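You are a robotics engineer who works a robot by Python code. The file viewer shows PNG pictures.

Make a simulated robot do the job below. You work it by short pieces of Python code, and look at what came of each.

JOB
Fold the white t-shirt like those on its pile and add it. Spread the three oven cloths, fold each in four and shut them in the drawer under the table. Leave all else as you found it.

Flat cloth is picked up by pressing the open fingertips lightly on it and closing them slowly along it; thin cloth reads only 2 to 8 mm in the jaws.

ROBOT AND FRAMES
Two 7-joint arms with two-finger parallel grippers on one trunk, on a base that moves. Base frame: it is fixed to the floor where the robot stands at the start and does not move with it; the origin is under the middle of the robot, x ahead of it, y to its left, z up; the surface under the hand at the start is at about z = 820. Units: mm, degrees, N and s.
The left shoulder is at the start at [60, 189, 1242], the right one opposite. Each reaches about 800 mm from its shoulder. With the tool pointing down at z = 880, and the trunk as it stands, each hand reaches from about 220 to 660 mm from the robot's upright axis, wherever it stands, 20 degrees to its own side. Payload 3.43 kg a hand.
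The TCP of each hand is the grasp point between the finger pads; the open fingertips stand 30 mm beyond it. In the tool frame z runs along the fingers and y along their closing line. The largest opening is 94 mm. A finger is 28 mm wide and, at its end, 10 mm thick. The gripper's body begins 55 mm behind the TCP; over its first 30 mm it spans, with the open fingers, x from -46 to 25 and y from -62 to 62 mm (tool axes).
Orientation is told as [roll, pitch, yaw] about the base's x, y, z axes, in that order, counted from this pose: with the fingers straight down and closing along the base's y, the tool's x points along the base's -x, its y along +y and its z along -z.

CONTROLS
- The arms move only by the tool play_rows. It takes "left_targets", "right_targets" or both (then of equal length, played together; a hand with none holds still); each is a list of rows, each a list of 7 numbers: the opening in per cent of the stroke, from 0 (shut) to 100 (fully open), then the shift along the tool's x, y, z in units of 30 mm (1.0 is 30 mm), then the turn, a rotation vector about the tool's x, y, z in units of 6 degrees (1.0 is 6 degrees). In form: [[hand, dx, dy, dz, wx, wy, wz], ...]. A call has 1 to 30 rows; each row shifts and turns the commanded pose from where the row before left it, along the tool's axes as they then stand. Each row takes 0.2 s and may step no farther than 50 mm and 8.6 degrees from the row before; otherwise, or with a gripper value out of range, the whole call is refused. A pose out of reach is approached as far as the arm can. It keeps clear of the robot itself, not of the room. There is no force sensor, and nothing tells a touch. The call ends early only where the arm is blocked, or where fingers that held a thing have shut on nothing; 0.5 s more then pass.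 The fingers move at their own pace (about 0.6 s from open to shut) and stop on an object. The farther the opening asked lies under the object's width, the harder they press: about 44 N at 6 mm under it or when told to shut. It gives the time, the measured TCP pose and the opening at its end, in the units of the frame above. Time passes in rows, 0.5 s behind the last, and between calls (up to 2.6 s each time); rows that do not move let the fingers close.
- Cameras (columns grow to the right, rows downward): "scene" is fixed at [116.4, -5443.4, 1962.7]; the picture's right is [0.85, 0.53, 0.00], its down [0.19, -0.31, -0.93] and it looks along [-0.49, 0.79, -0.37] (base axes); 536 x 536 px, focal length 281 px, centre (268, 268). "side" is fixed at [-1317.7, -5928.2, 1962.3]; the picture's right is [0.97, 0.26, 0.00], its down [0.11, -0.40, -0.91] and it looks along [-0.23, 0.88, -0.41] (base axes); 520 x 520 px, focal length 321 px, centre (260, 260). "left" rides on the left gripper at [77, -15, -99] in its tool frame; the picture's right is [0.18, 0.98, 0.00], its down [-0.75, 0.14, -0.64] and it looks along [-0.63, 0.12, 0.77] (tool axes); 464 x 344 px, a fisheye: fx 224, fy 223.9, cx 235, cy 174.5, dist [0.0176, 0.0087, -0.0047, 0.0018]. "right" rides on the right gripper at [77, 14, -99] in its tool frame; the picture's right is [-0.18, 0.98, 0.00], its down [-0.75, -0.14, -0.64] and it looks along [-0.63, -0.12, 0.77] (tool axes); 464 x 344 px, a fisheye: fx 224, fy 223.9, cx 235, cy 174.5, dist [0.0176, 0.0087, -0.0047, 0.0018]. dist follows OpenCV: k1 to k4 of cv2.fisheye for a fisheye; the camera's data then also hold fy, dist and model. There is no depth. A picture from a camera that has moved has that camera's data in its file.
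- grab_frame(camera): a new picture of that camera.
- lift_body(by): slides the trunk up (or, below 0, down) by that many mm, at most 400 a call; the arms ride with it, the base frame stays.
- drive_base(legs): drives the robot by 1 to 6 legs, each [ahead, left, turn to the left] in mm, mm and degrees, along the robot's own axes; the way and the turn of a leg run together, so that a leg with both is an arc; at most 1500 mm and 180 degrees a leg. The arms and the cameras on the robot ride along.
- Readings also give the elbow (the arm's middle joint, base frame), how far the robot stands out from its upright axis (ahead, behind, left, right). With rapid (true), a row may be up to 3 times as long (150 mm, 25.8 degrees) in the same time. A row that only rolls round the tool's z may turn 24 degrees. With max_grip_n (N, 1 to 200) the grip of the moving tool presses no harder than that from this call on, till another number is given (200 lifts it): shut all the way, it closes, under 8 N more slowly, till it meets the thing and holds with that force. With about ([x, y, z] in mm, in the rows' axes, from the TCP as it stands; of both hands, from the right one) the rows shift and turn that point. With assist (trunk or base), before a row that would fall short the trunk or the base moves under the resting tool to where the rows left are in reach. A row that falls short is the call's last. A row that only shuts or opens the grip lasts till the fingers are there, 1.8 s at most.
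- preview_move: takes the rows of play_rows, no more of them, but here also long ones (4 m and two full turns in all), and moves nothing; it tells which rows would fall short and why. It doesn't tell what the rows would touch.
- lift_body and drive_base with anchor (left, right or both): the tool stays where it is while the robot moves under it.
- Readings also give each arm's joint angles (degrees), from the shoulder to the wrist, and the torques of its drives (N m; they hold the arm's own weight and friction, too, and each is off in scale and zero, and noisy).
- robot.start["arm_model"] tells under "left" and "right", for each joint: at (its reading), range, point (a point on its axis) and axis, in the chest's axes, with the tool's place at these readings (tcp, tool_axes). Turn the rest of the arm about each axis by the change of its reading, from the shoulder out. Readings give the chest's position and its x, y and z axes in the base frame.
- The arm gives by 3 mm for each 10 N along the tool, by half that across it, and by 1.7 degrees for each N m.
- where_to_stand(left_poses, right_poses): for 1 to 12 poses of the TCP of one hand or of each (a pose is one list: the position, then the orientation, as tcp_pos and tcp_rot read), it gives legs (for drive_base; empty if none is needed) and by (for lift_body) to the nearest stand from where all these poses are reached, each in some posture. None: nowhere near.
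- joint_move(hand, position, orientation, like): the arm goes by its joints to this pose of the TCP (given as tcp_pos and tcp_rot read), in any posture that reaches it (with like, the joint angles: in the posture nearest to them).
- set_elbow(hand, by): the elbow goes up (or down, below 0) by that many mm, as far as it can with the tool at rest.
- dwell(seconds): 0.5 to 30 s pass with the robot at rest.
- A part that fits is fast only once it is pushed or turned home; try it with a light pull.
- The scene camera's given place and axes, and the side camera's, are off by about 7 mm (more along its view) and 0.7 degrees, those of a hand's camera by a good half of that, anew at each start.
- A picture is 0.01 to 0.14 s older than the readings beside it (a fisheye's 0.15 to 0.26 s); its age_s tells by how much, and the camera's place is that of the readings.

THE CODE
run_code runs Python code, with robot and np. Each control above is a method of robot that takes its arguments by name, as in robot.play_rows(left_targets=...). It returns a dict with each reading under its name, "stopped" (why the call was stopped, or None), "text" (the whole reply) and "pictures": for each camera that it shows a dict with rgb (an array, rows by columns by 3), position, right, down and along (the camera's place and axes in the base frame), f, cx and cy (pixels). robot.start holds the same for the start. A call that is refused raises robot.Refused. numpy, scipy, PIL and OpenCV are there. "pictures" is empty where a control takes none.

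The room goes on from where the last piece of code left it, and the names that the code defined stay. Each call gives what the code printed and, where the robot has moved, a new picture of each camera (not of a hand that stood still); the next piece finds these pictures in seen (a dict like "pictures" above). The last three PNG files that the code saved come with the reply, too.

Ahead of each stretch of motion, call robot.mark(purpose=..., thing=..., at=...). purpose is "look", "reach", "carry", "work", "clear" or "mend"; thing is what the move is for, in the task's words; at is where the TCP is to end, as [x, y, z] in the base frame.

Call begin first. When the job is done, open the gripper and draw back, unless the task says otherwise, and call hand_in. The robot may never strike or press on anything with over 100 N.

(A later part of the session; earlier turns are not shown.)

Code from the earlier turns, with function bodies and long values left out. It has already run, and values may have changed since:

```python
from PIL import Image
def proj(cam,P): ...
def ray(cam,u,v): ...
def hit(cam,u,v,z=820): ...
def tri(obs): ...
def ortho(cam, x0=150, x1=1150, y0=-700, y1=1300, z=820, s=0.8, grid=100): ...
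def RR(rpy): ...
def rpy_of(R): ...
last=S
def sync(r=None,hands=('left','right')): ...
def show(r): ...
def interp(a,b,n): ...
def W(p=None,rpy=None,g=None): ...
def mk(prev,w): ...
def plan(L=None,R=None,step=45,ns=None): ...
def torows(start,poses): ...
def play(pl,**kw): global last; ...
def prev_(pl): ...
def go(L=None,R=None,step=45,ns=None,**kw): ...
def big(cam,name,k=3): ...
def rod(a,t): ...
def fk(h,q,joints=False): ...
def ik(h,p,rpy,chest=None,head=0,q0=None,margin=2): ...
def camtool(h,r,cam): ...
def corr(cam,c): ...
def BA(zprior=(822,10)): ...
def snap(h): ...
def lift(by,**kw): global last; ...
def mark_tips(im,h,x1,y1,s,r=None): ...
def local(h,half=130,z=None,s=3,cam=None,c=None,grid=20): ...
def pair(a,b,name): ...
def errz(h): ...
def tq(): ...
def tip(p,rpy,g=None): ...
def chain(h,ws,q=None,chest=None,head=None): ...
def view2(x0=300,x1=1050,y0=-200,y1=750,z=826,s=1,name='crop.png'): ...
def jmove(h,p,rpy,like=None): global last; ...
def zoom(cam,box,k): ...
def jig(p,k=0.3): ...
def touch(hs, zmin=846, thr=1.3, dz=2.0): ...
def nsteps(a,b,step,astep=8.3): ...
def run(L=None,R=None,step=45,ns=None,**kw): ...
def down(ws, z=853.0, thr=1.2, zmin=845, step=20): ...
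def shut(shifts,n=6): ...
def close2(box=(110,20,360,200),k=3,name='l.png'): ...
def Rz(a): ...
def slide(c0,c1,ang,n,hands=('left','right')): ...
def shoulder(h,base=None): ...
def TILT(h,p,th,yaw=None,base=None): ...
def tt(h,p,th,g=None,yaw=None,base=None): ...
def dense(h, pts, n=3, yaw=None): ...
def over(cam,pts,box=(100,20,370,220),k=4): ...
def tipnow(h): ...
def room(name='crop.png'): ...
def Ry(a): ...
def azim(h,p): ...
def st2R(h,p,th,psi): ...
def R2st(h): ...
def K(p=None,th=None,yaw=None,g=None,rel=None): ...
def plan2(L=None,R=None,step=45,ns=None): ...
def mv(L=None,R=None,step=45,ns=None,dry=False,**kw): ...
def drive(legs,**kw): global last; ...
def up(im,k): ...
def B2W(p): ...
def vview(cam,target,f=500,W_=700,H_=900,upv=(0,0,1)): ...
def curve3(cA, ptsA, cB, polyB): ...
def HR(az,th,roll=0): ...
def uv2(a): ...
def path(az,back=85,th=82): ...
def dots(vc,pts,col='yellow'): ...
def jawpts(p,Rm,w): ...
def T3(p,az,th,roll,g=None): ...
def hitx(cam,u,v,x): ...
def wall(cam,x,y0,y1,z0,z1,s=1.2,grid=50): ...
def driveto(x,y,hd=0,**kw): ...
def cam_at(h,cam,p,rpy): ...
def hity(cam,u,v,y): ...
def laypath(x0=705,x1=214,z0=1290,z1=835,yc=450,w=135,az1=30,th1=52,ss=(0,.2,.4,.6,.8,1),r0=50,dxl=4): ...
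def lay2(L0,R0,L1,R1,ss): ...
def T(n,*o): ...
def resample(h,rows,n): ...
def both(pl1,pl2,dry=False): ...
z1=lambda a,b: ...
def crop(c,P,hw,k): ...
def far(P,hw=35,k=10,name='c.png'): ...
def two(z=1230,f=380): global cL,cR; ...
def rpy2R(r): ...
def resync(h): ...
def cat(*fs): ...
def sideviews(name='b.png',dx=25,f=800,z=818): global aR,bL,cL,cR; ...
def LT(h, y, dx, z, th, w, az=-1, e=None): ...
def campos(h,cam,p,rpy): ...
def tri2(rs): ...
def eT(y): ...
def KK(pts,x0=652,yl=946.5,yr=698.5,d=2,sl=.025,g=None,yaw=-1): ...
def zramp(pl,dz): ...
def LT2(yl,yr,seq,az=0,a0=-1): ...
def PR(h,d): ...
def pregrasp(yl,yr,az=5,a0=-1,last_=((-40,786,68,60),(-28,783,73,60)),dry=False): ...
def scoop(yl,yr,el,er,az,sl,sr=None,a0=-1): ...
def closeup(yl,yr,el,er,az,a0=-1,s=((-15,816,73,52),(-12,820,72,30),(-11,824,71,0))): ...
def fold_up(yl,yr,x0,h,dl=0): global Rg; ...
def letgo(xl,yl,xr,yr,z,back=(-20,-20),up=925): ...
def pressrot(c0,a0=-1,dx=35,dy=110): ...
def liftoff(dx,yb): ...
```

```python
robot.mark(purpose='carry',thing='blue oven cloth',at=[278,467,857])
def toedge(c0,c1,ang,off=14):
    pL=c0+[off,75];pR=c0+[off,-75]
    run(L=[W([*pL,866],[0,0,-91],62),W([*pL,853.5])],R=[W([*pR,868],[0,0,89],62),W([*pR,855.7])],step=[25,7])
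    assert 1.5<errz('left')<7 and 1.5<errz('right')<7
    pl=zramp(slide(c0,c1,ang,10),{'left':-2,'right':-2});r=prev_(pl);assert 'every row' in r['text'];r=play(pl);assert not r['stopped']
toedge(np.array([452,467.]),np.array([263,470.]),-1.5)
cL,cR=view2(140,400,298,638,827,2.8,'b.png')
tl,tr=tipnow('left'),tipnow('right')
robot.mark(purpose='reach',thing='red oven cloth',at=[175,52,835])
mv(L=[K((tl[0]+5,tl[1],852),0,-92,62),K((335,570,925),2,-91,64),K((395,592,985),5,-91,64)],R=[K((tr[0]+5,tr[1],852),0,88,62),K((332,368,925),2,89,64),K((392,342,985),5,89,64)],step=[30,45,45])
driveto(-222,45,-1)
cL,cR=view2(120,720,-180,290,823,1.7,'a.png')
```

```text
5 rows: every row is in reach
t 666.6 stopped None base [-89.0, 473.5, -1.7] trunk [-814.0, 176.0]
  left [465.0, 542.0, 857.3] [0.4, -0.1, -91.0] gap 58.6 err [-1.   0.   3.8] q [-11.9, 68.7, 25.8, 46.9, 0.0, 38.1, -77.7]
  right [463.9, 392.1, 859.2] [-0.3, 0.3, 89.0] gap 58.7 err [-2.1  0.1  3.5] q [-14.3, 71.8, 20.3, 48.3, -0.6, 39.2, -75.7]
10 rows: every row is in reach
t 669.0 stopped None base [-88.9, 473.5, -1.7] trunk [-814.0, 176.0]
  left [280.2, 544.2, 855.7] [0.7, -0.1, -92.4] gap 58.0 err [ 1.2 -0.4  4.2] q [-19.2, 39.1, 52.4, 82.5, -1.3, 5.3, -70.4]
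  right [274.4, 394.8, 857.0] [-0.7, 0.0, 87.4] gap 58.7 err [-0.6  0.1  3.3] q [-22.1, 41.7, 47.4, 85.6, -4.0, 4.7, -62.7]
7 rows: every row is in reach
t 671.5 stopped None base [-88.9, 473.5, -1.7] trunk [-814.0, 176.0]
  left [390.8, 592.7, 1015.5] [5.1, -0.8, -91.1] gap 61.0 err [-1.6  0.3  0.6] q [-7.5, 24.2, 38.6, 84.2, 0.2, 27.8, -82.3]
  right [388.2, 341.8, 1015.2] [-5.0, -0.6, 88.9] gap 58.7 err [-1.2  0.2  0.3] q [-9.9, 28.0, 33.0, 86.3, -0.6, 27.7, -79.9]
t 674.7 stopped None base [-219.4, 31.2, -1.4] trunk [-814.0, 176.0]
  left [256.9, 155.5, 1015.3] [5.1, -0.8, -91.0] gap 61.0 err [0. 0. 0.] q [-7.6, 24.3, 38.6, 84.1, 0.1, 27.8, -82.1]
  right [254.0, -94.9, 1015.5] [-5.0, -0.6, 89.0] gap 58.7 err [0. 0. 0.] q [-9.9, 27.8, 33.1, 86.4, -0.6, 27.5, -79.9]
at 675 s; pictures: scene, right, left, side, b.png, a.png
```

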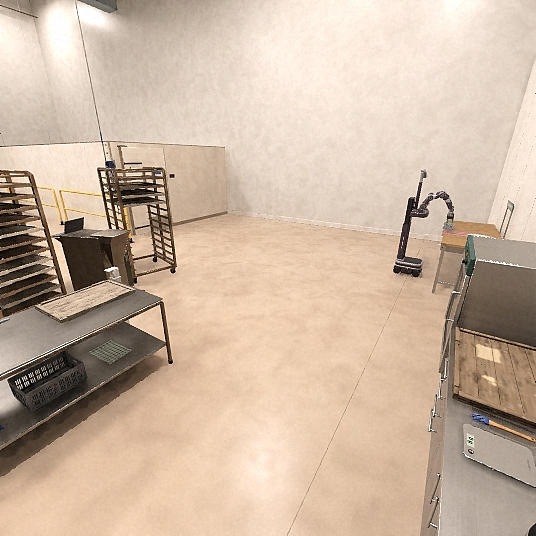

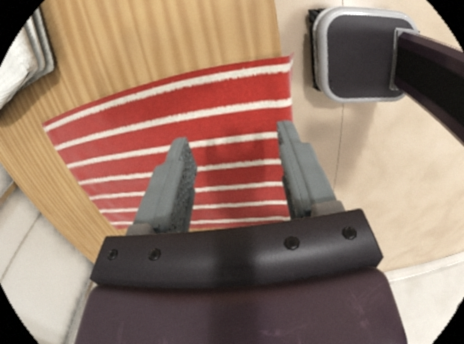

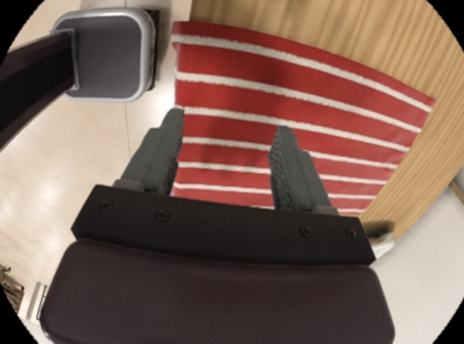

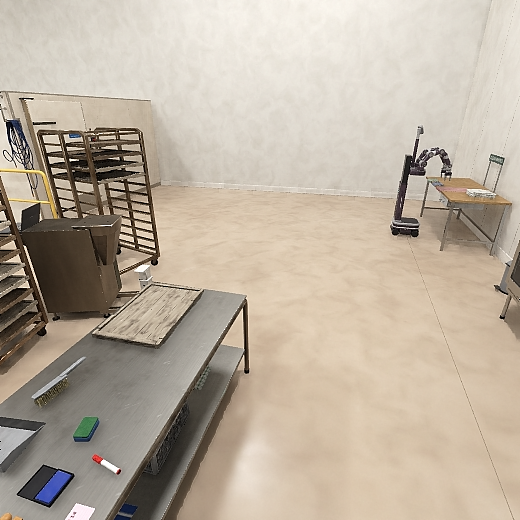

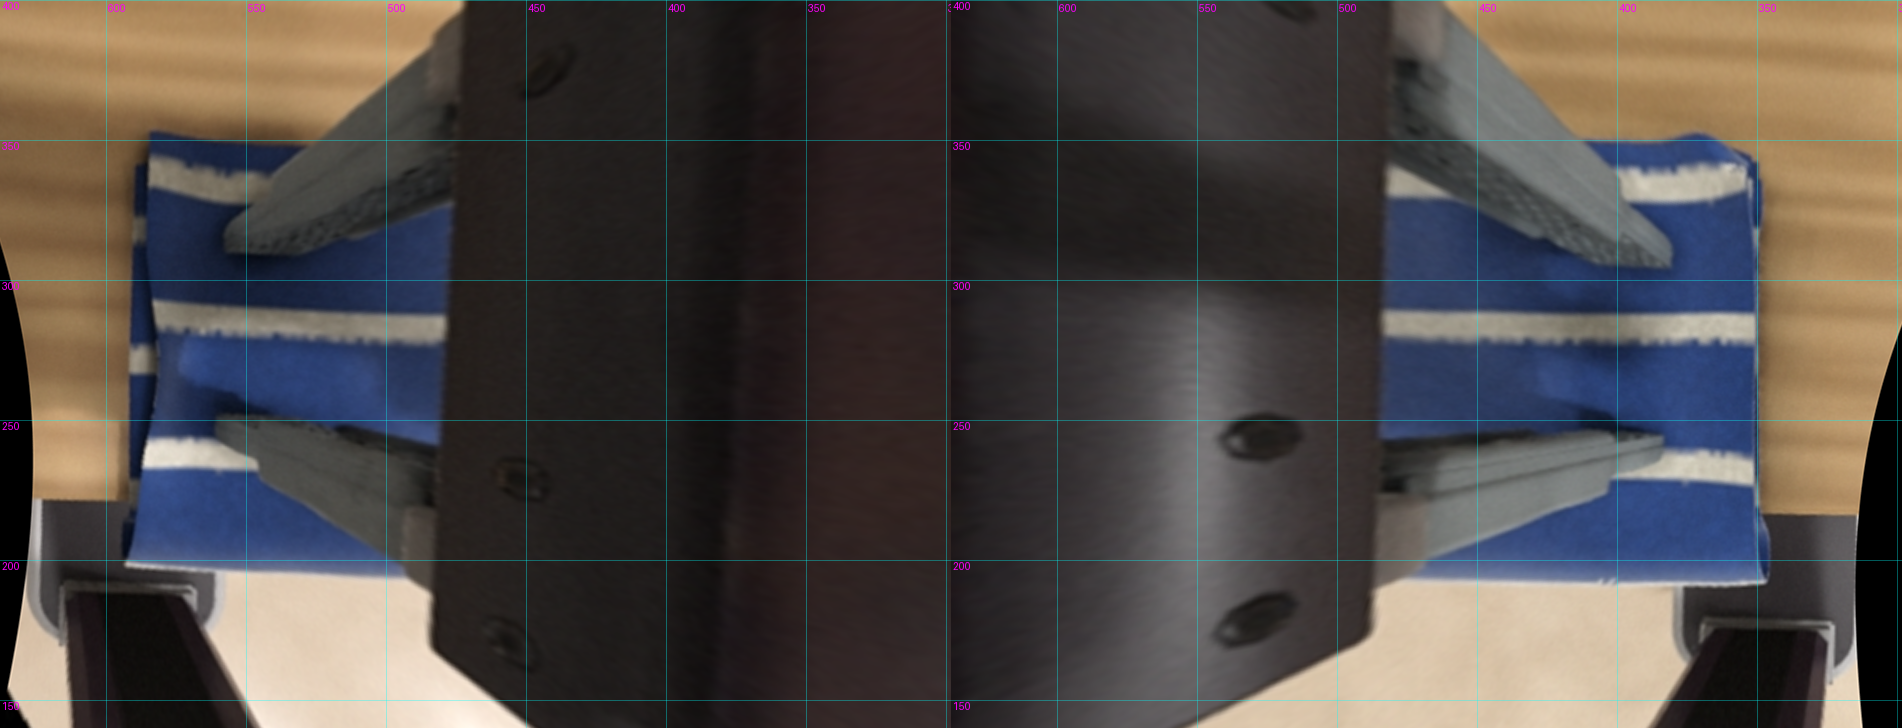

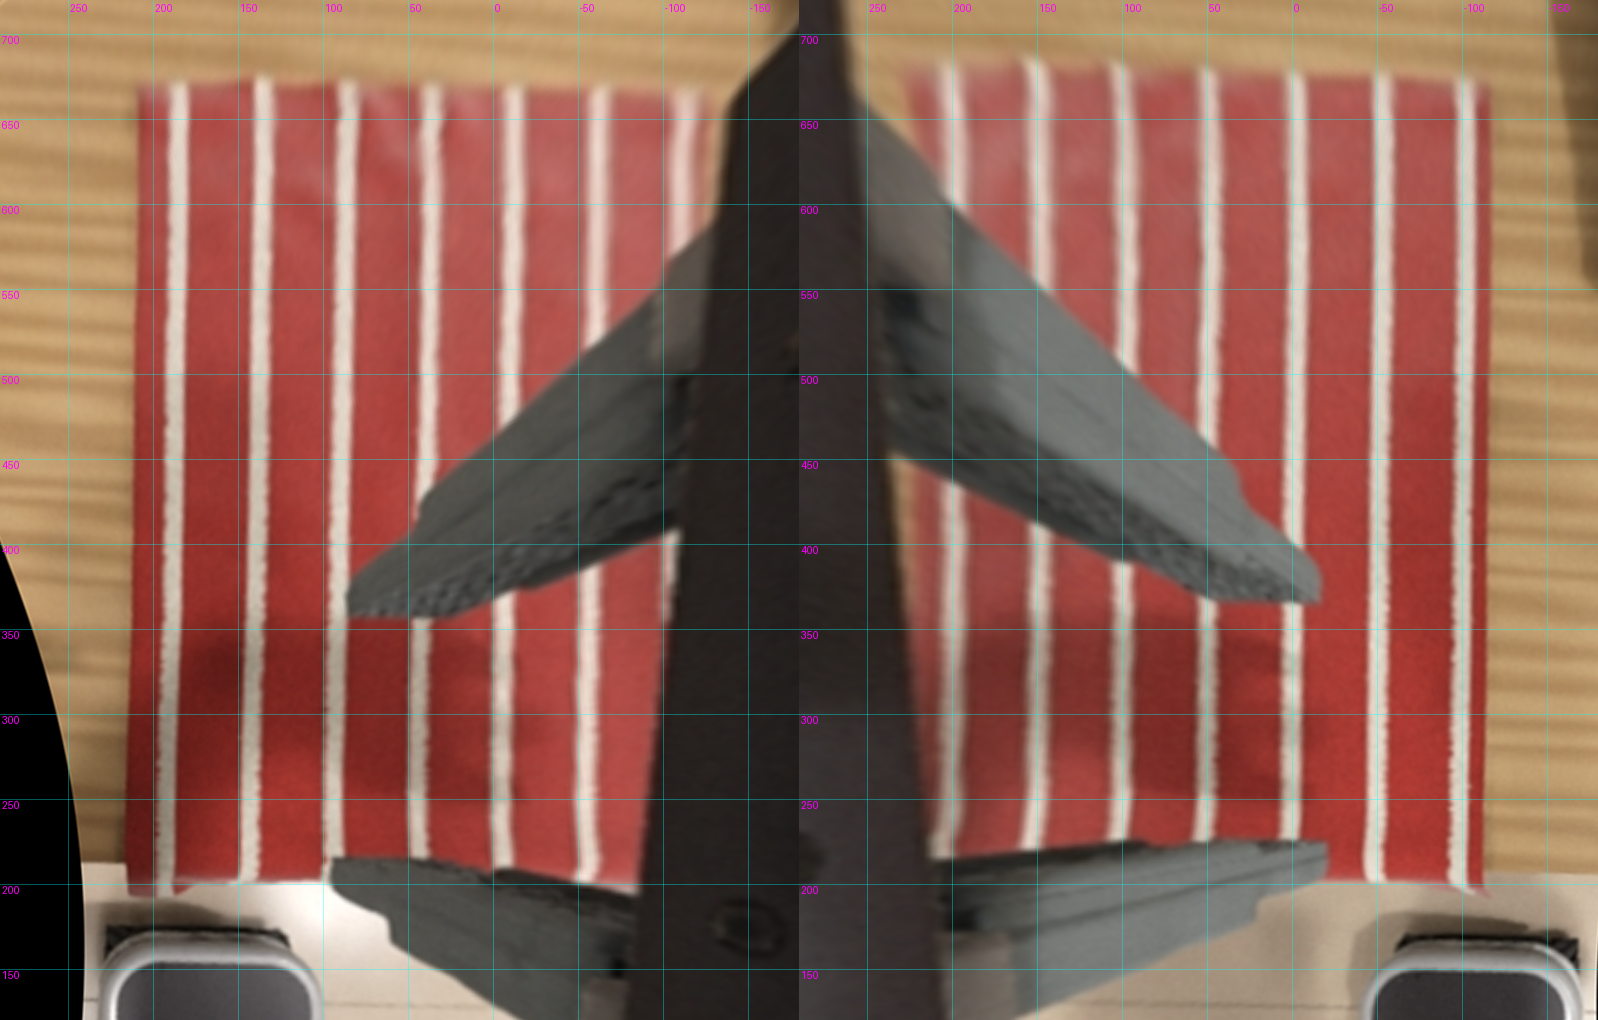

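```python
def eT(y): return 206.5+0.0185*y
ok=pregrasp(172,-72,az=5)
if ok is True: sideviews(dx=15,f=1000,z=812);old=(bL,aR)
v=vview(cR,(205,-200,760),f=420,W_=1000,H_=800);Image.fromarray(v['rgb']).save('a.png');Dv0=v
```

```text
10 rows: every row is in reach
t 677.2 stopped None base [-219.4, 31.2, -1.4] trunk [-814.0, 176.0]
  left [160.5, 175.4, 821.0] [73.3, 0.1, -96.0] gap 61.0 err [-1.4  1.3  0.5] q [-10.5, 64.4, 91.8, 41.8, 5.6, -91.3, -88.3]
  right [155.9, -72.9, 820.5] [-73.0, 0.1, 94.1] gap 58.7 err [-1.4  0.5  0. ] q [-30.1, 68.8, 76.8, 55.5, 23.5, -92.4, -81.4]
[14.1, 185.1, 1147.9] [17.1, -56.0, 1145.8]
at 677 s; pictures: scene, right, left, side, b.png, a.png
```

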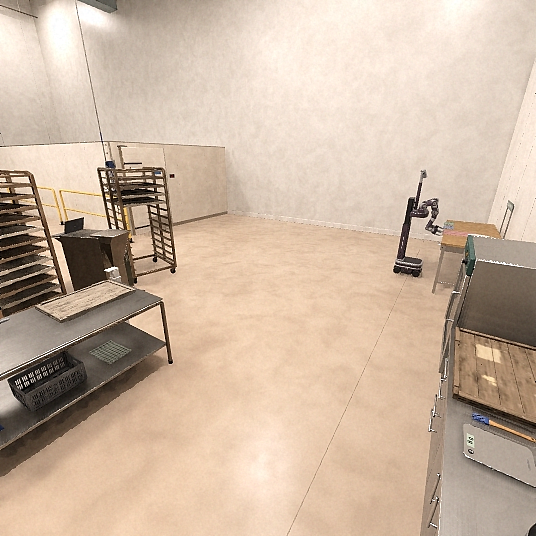

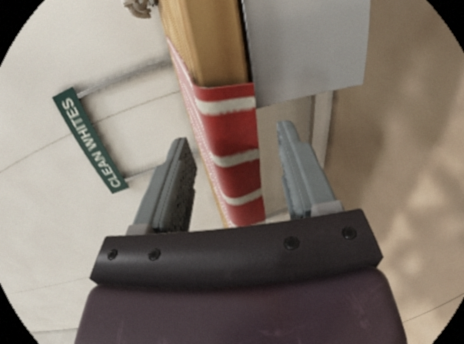

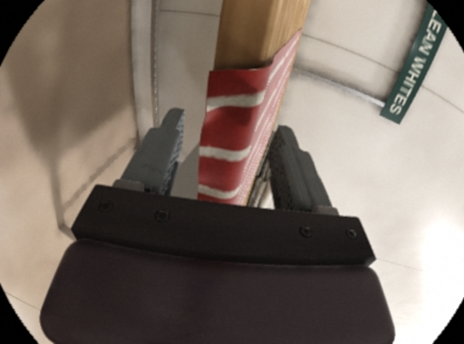

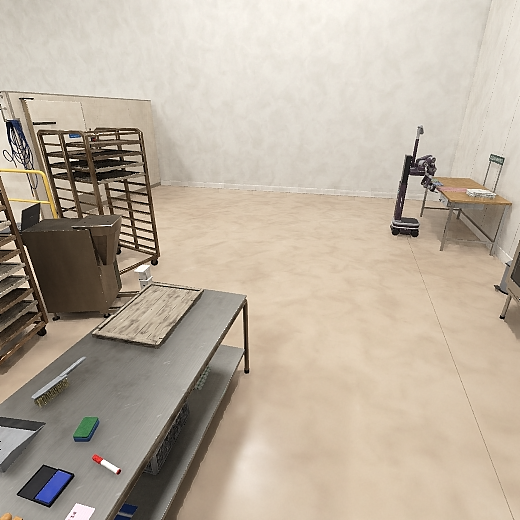

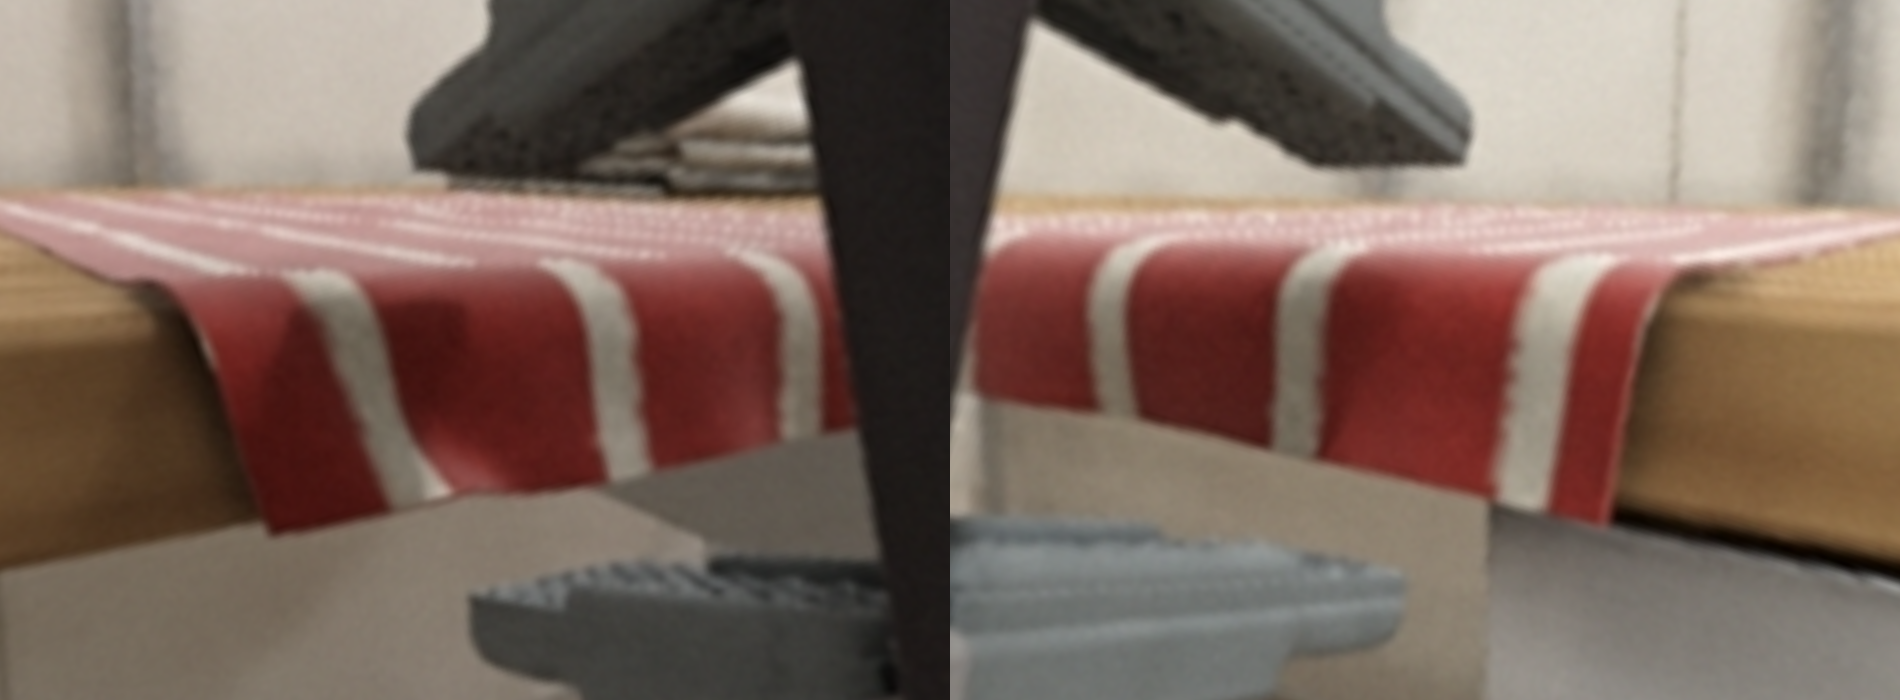

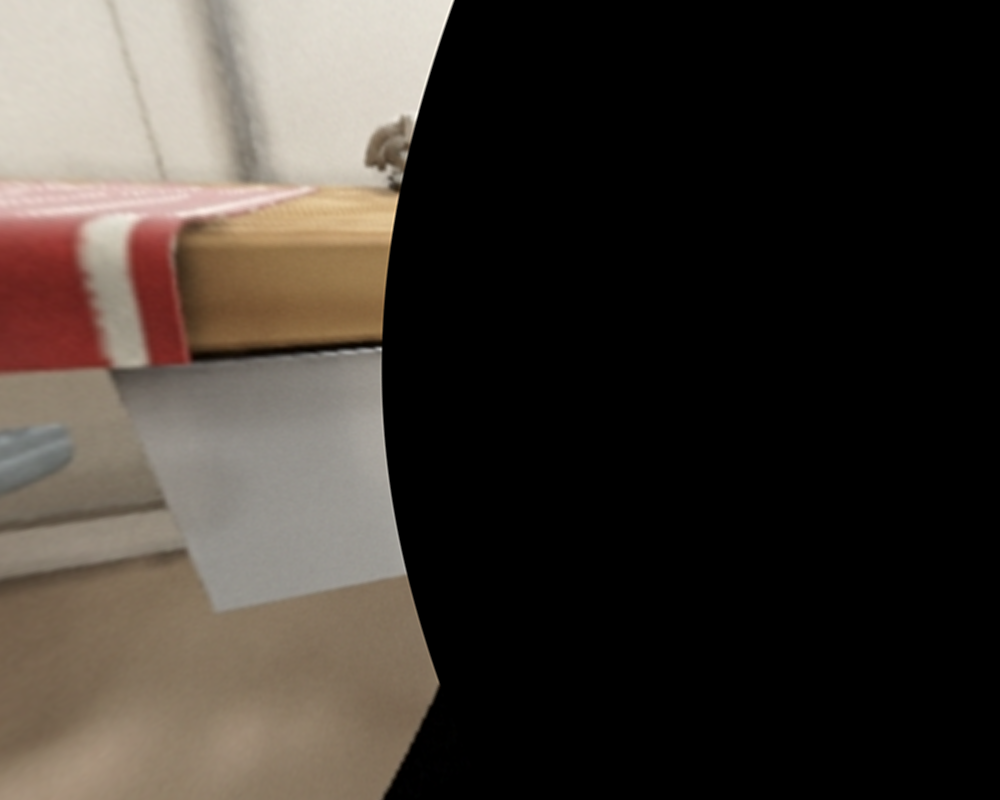

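```python
print('L',hity(bL,270,535,214),hity(bL,630,478,143),hity(bL,800,440,94))
print('R',hity(aR,660,526,-112),hity(aR,347,457,-49),hity(aR,170,417,1))
print('L under',[np.round(hit(bL,*p,790),1) for p in[(10,568),(255,518)]],'R',[np.round(hit(aR,*p,790),1) for p in[(680,510),(930,562)]])
for x in(205,215,225,240): print(x,np.round(hitx(Dv0,110,369,x)),np.round(hitx(Dv0,218,611,x)),np.round(hitx(Dv0,380,349,x)),np.round(hitx(Dv0,405,575,x)))
```

```text
L [189.4285754  214.         793.50088219] [197.7691391  143.         787.29194345] [200.13713565  94.         786.64112931]
R [ 181.5861297  -112.          794.55243775] [194.77365437 -49.         792.34760932] [198.86535802   1.         793.0788069 ]
L under [array([205.5, 243.4, 790. ]), array([206.6, 209.6, 790. ])] R [array([ 203.8, -106.2,  790. ]), array([ 199.7, -141.4,  790. ])]
205 [205. -82. 787.] [205. -81. 681.] [ 205. -158.  785.] [ 205. -155.  677.]
215 [215. -76. 784.] [215. -76. 670.] [ 215. -158.  782.] [ 215. -155.  666.]
225 [225. -71. 780.] [225. -70. 659.] [ 225. -158.  778.] [ 225. -155.  655.]
240 [240. -63. 775.] [240. -62. 643.] [ 240. -157.  773.] [ 240. -154.  638.]
at 677 s; pictures: none, as the robot has not moved
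```

```python
S1=[(-13,780),(-1,780),(-2,785),(-7,791),(-13,798),(-18,808)]
scoop(173,-64,207,203,5,S1,[(-13,782),(-1,782),(-2.5,787),(-7,792),(-13,799),(-17,809)])
```

```text
6 rows: every row is in reach
t 678.9 stopped None base [-219.4, 31.2, -1.4] trunk [-811.0, 179.0]
  left [168.9, 176.1, 845.4] [72.9, 0.0, -96.0] gap 61.0 err [-0.3  1.  -0.1] q [-9.4, 60.5, 84.3, 56.9, 4.6, -94.6, -88.3]
  right [166.0, -64.9, 846.6] [-72.8, 0.0, 94.1] gap 58.7 err [-0.1  0.5  0.1] q [-30.9, 61.8, 77.7, 60.4, 24.2, -91.0, -81.5]
at 679 s; pictures: scene, right, left, side, b.png
```

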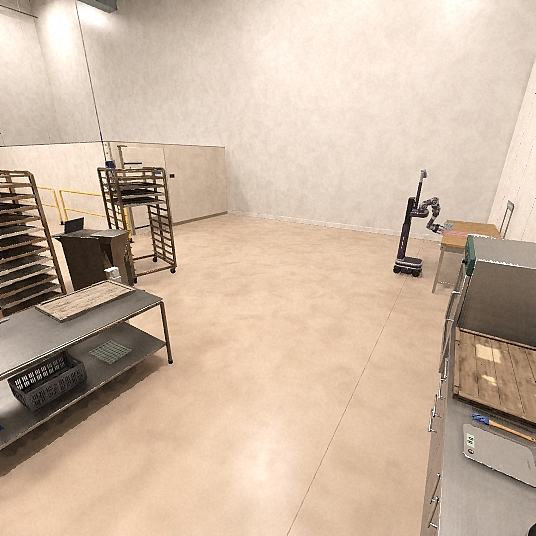

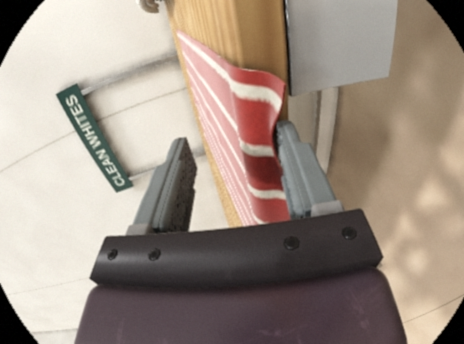

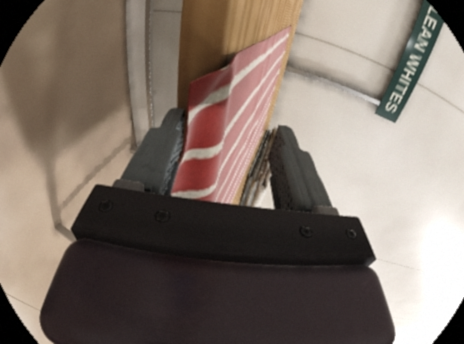

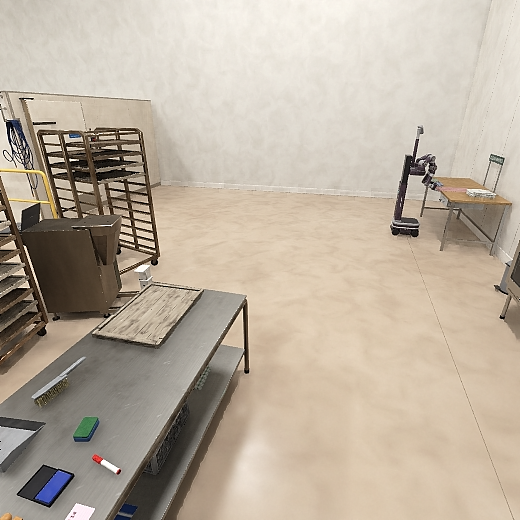

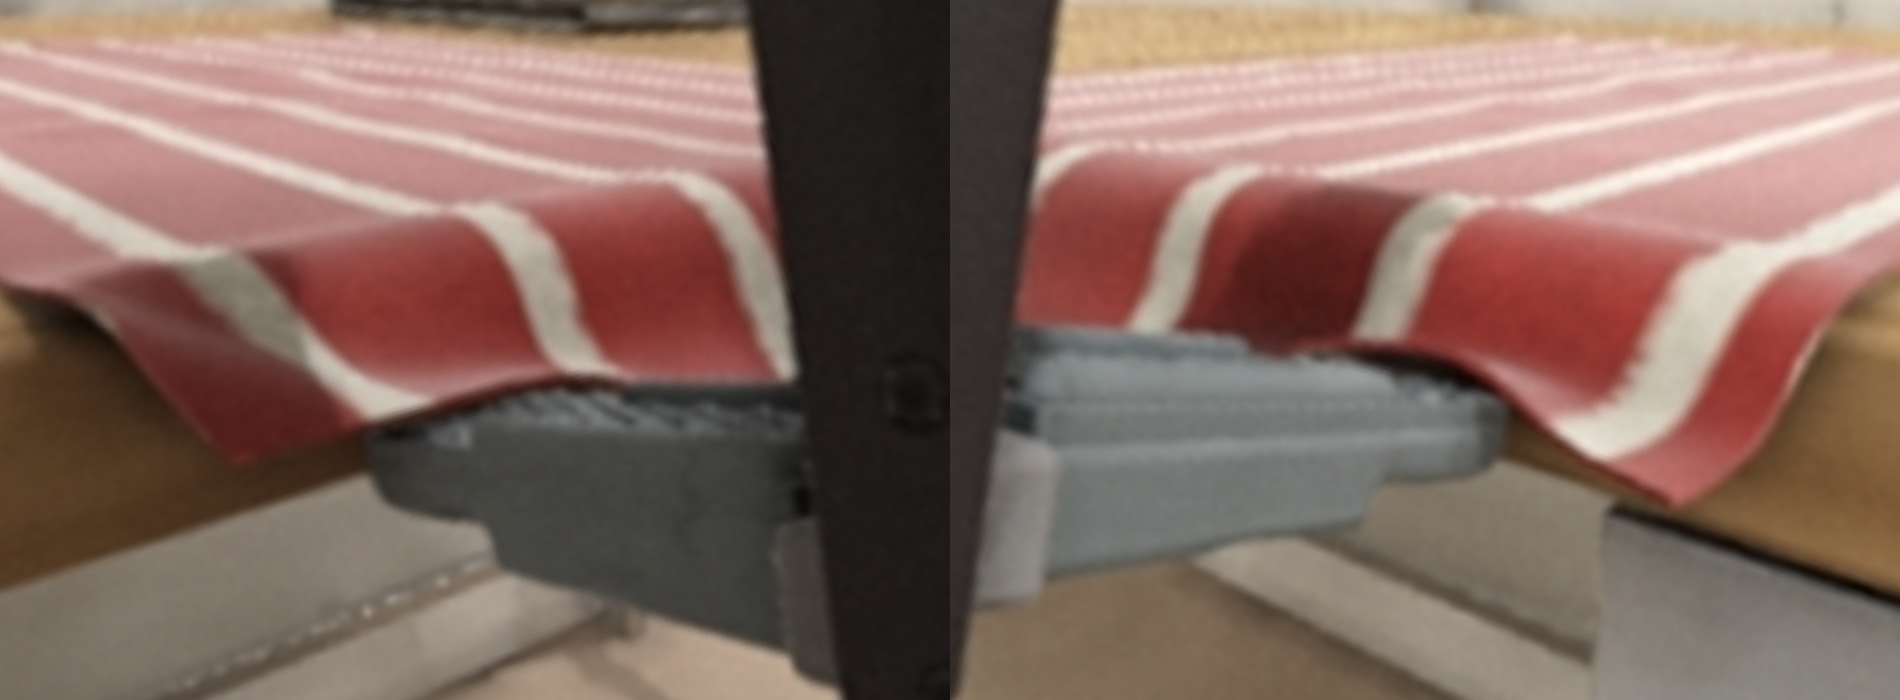

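```python
closeup(173,-64,207,203,5)
assert 1.5<last['left_finger_gap']<3 and 1.5<last['right_finger_gap']<3
robot.mark(purpose='work',thing='red oven cloth',at=[640,50,866])
fold_up(172.5,-64.5,264,101,dl=2)
driveto(60,28,-1.4)
print(tipnow('left'),tipnow('right'))
run(L=[tip((584,168.5,897),PR('left',70)),tip((614,168,863),PR('left',71))],R=[tip((581,-68.5,897),PR('right',70)),tip((611,-69,863),PR('right',71))],step=28)
cL,cR=view2(400,730,-165,265,824,2.2,'a.png')
```

```text
6 rows: every row is in reach
t 681.0 stopped None base [-219.4, 31.2, -1.4] trunk [-811.0, 179.0]
  left [167.5, 177.0, 833.9] [70.9, 0.1, -96.0] gap 1.9 err [-0.3  1.   0.1] q [-9.2, 62.1, 83.4, 56.2, 4.3, -92.6, -88.5]
  right [163.4, -65.4, 833.6] [-71.1, -0.2, 94.1] gap 2.0 err [-0.3  0.6 -0.2] q [-30.8, 64.1, 76.8, 59.1, 23.9, -89.5, -81.4]
[196. 173. 824.] [192. -64. 824.]
10 rows: every row is in reach
t 683.6 stopped None base [-219.4, 31.2, -1.4] trunk [-811.0, 179.0]
  left [263.7, 174.3, 954.3] [4.2, -0.2, -91.1] gap 1.9 err [-0.2  1.6  0.4] q [-5.2, 30.6, 47.5, 72.4, -0.5, 25.2, -84.1]
  right [259.6, -63.8, 954.7] [-4.0, -1.0, 89.1] gap 2.0 err [-0.4  1.2  0.8] q [-13.6, 39.2, 32.4, 80.5, 0.0, 23.7, -76.8]
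t 686.4 stopped None base [60.0, 32.4, -1.3] trunk [-815.0, 175.0]
  left [547.6, 171.2, 954.1] [4.0, -0.5, -91.0] gap 1.9 err [0. 0. 0.] q [-5.1, 30.8, 47.4, 72.3, 0.2, 25.5, -84.8]
  right [543.8, -67.1, 954.8] [-4.1, -1.0, 89.2] gap 2.0 err [0. 0. 0.] q [-13.6, 39.1, 32.5, 80.5, 0.0, 23.6, -76.9]
[549.68781764 170.90235888 924.17421802] [545.95200575 -66.60776645 924.88133396]
4 rows: every row is in reach
t 688.8 stopped None base [60.0, 32.4, -1.3] trunk [-815.0, 175.0]
  left [614.6, 170.5, 892.5] [0.3, -4.7, -92.7] gap 1.9 err [ 0.5  0.  -0.4] q [-2.3, 57.3, 34.7, 49.5, 7.6, 38.3, -95.1]
  right [612.2, -71.3, 892.7] [-0.1, -4.5, 90.8] gap 2.0 err [ 1.2  0.2 -0.2] q [-9.6, 63.6, 22.0, 56.4, 7.3, 37.3, -88.1]
at 689 s; pictures: scene, right, left, side, b.png, a.png
```

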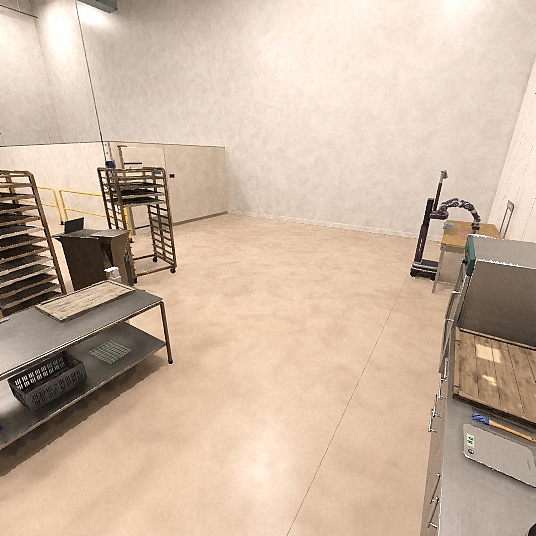

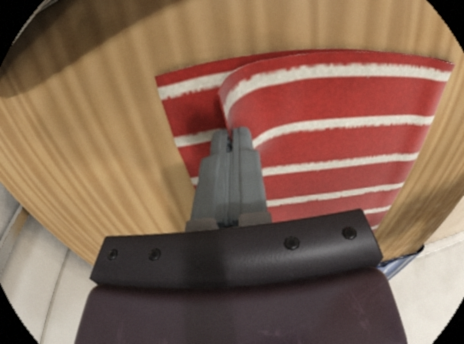

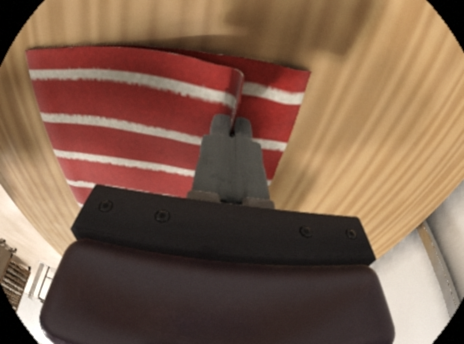

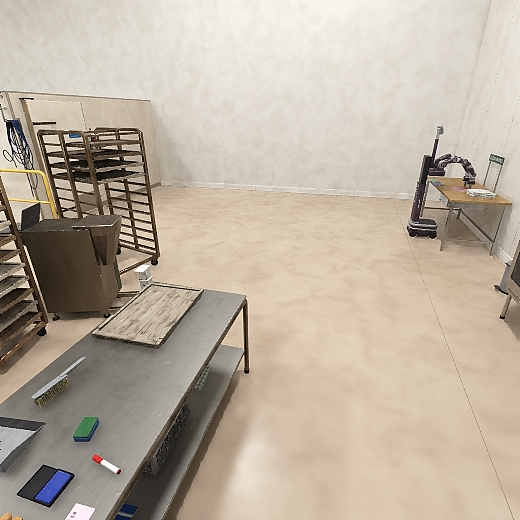

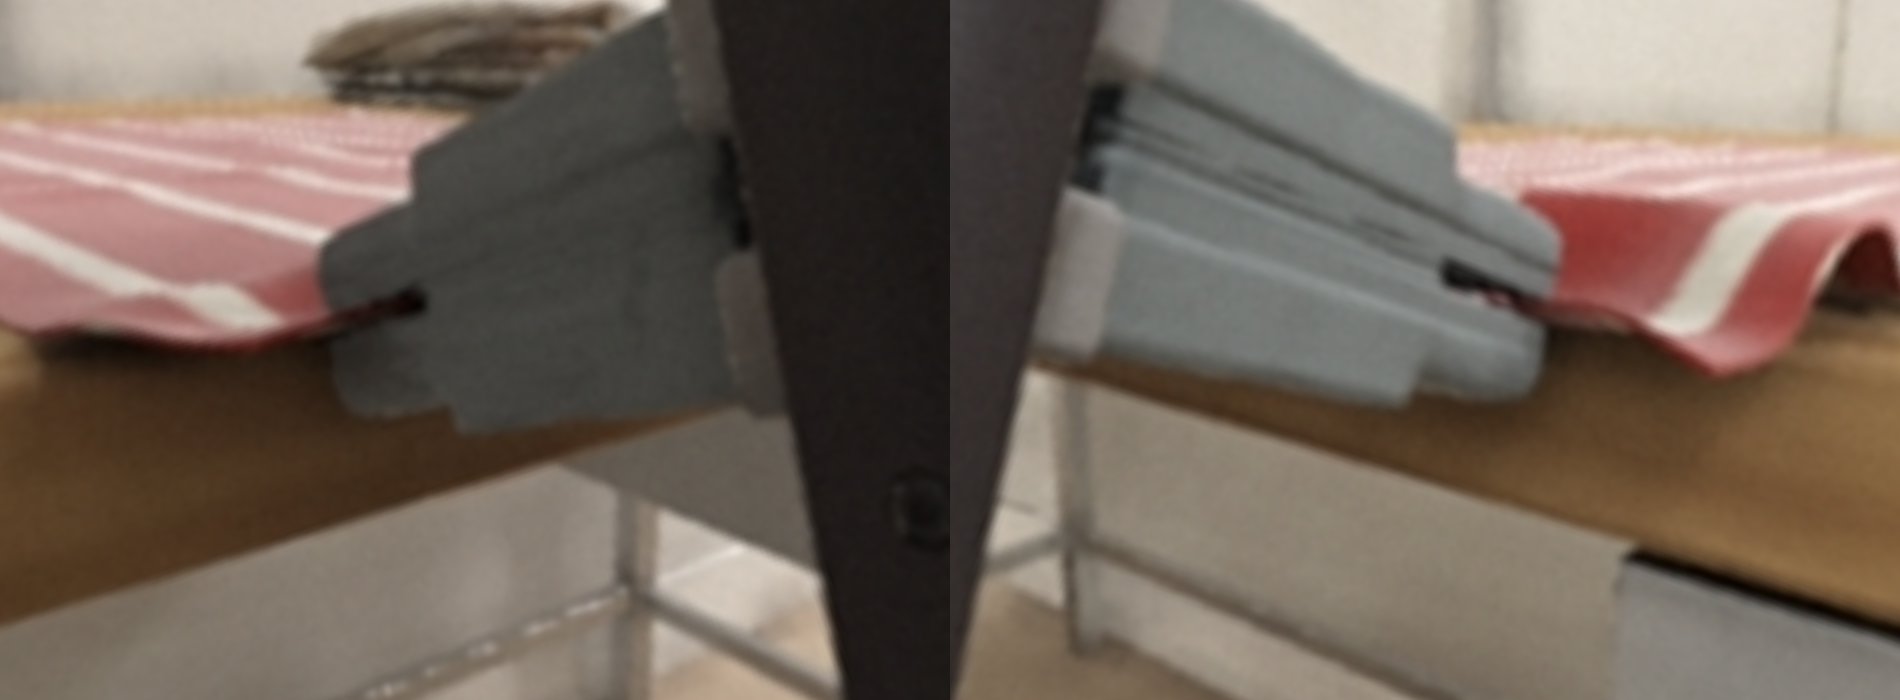

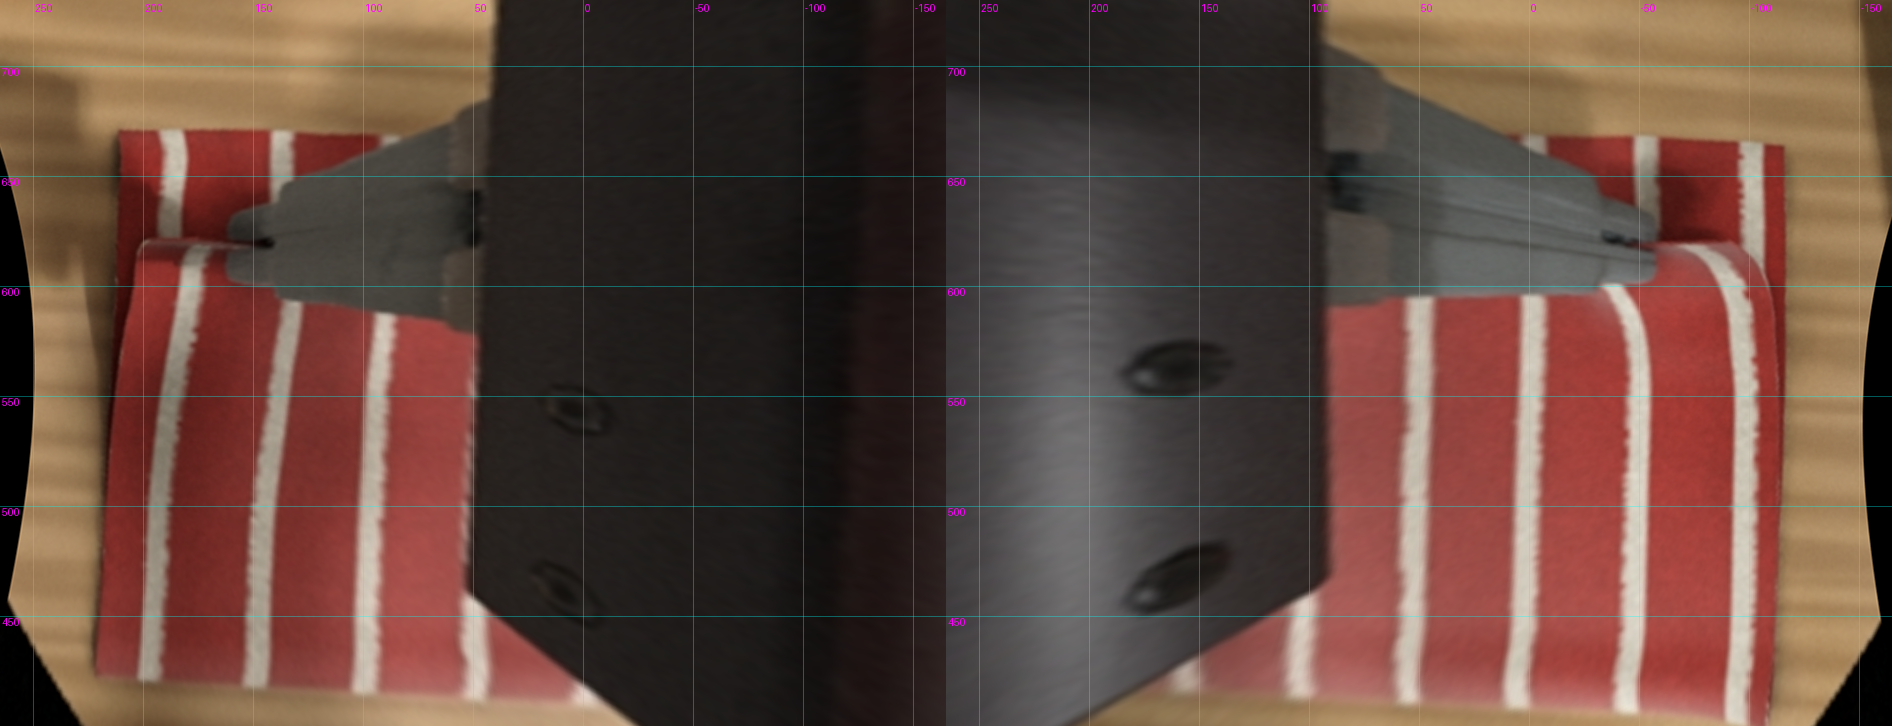

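```python
run(L=[tip((631,168,847),PR('left',71)),tip((643,168,837),PR('left',70))],R=[tip((631,-69.5,847),PR('right',71)),tip((646,-70,837),PR('right',70))],step=20)
robot.mark(purpose='clear',thing='red oven cloth',at=[590,50,950])
letgo(643,168,646,-70,837,back=(-70,-45))
cL,cR=view2(390,720,-165,265,825,2.2,'a.png')
```

```text
3 rows: every row is in reach
t 690.3 stopped None base [60.0, 32.4, -1.3] trunk [-815.0, 175.0]
  left [642.8, 170.8, 866.9] [1.2, -4.6, -92.8] gap 1.9 err [0.2 0.3 0. ] q [-2.2, 68.8, 28.0, 40.2, 6.9, 41.8, -94.4]
  right [646.7, -72.6, 866.3] [-1.0, -4.5, 90.8] gap 2.0 err [ 1.2 -0.1 -0.6] q [-9.0, 76.9, 14.8, 43.5, 6.4, 43.3, -87.6]
8 rows: every row is in reach
t 692.4 stopped None base [60.0, 32.4, -1.3] trunk [-815.0, 175.0]
  left [572.4, 168.1, 955.8] [0.3, 0.0, -91.0] gap 29.9 err [-0.6  0.1  0.8] q [-5.2, 38.4, 41.3, 64.6, -0.1, 35.3, -84.5]
  right [600.6, -70.0, 955.1] [-0.1, -0.1, 89.0] gap 30.0 err [-0.4  0.   0.1] q [-11.7, 52.3, 23.4, 64.0, 0.2, 40.0, -78.6]
at 692 s; pictures: scene, right, left, side, a.png
```

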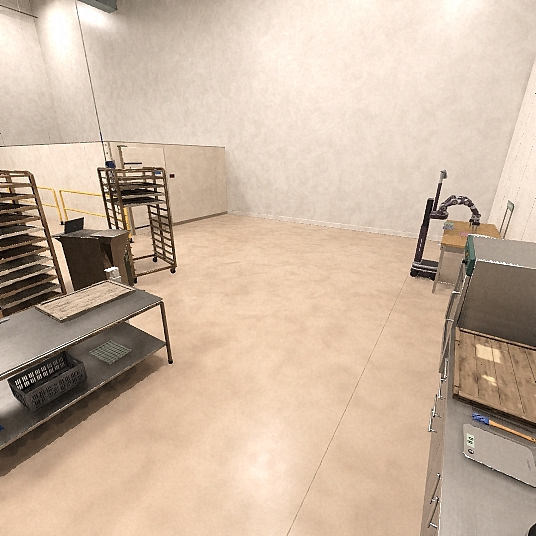

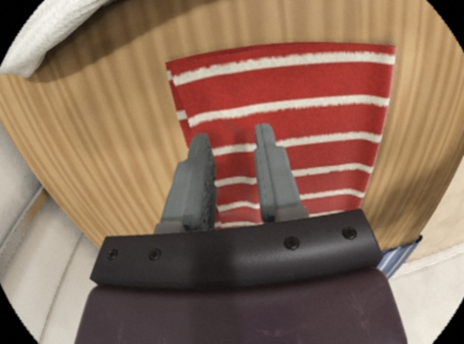

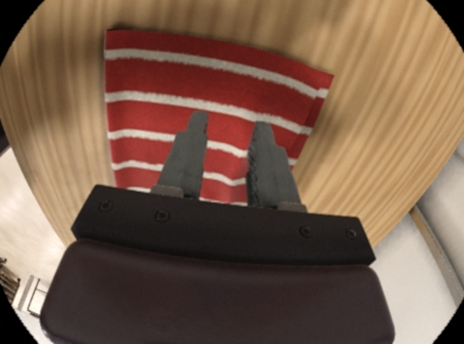

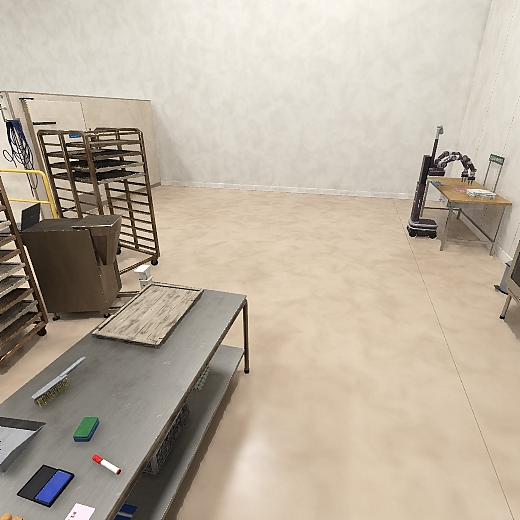

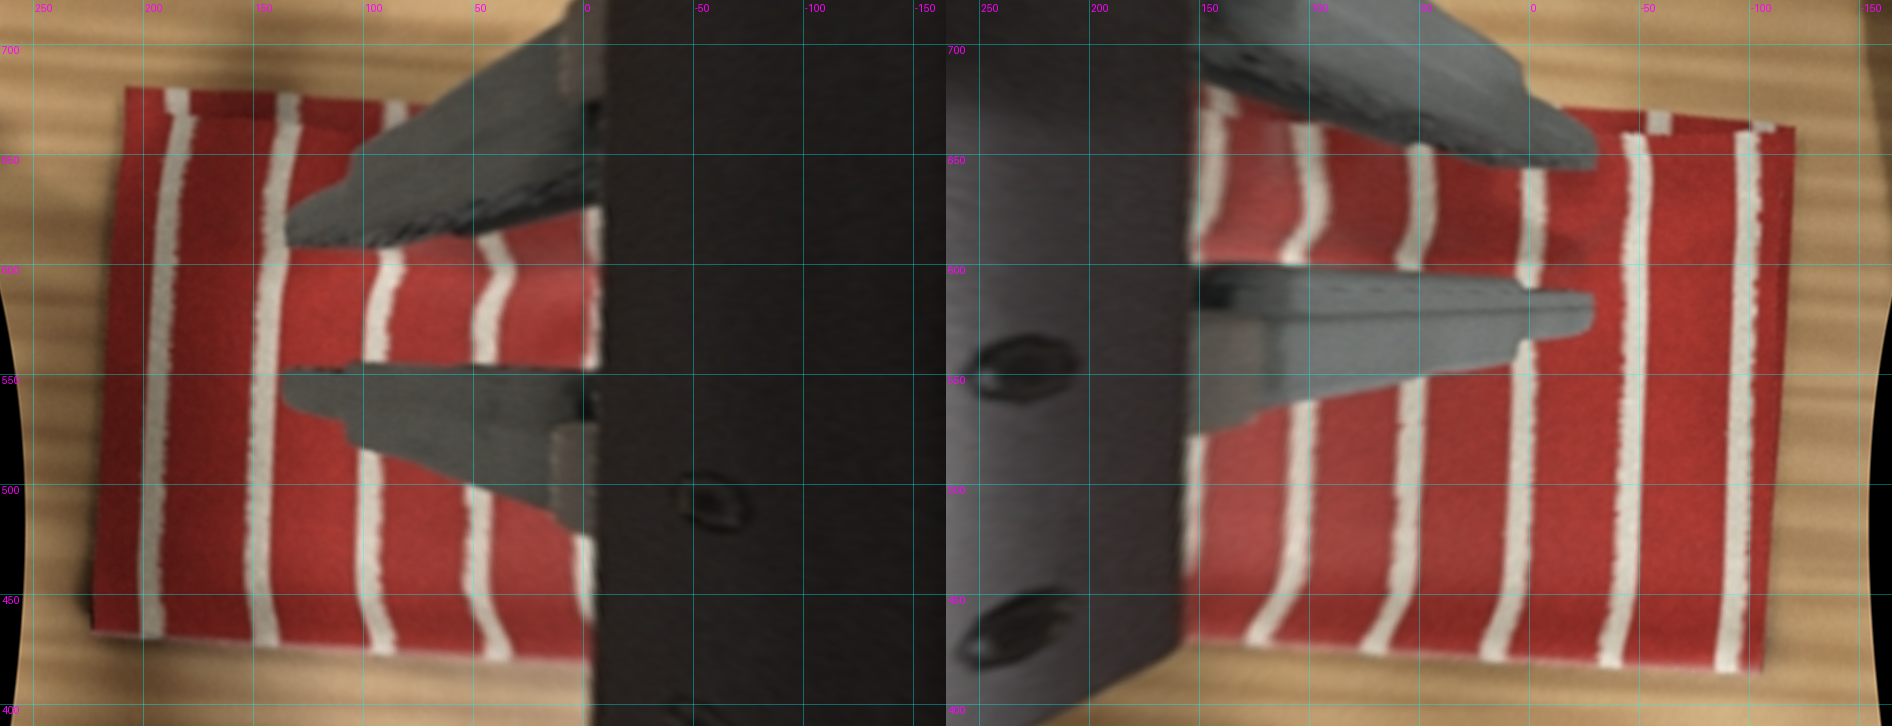

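```python
robot.mark(purpose='reach',thing='red oven cloth',at=[547,51,856])
c0=np.array([547,51.]);pressrot(c0,-3.3)
robot.mark(purpose='work',thing='red oven cloth',at=[350,62,855])
assert 2<errz('left')<6.5 and 2<errz('right')<6.5
pl=zramp(slide(c0,np.array([488,62.]),-87.7,18),{'left':1,'right':-2.5});r=prev_(pl);assert 'every row' in r['text'];r=play(pl);assert not r['stopped']
driveto(-77,38,-1.3)
cL,cR=view2(150,570,-110,240,825,2.2,'a.png')
```

```text
6 rows: every row is in reach
t 693.9 stopped None base [60.0, 32.4, -1.3] trunk [-815.0, 175.0]
  left [519.2, 163.0, 854.6] [0.4, 0.0, -93.1] gap 94.0 err [0.8 0.2 3.6] q [-6.7, 46.7, 48.8, 64.6, -0.1, 19.4, -85.0]
  right [576.0, -60.6, 856.5] [-0.6, 0.1, 86.8] gap 93.9 err [0.4 0.2 3.2] q [-13.6, 63.5, 26.8, 59.6, -0.4, 29.6, -74.1]
18 rows: every row is in reach
t 697.9 stopped None base [60.0, 32.4, -1.3] trunk [-815.0, 175.0]
  left [598.1, 95.5, 855.3] [0.0, 0.5, 179.2] gap 94.0 err [-0.5  0.4  3.3] q [-13.3, 64.5, 32.4, 46.7, -0.2, 35.9, -166.0]
  right [378.1, 28.5, 854.9] [0.3, -0.3, -0.9] gap 93.9 err [ 0.7 -0.4  4.1] q [-37.2, 42.6, 46.2, 87.5, -0.2, 3.2, 37.0]
t 699.4 stopped None base [-76.4, 38.5, -1.4] trunk [-815.0, 175.0]
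  left [461.5, 99.8, 855.4] [0.0, -0.1, 179.1] gap 94.0 err [0. 0. 0.] q [-13.3, 65.3, 31.7, 46.0, 0.0, 37.1, -166.3]
  right [239.6, 34.5, 855.2] [0.2, 0.0, -0.9] gap 93.9 err [0. 0. 0.] q [-37.3, 42.7, 46.2, 87.2, 1.8, 3.7, 35.1]
at 699 s; pictures: scene, right, left, side, a.png
```

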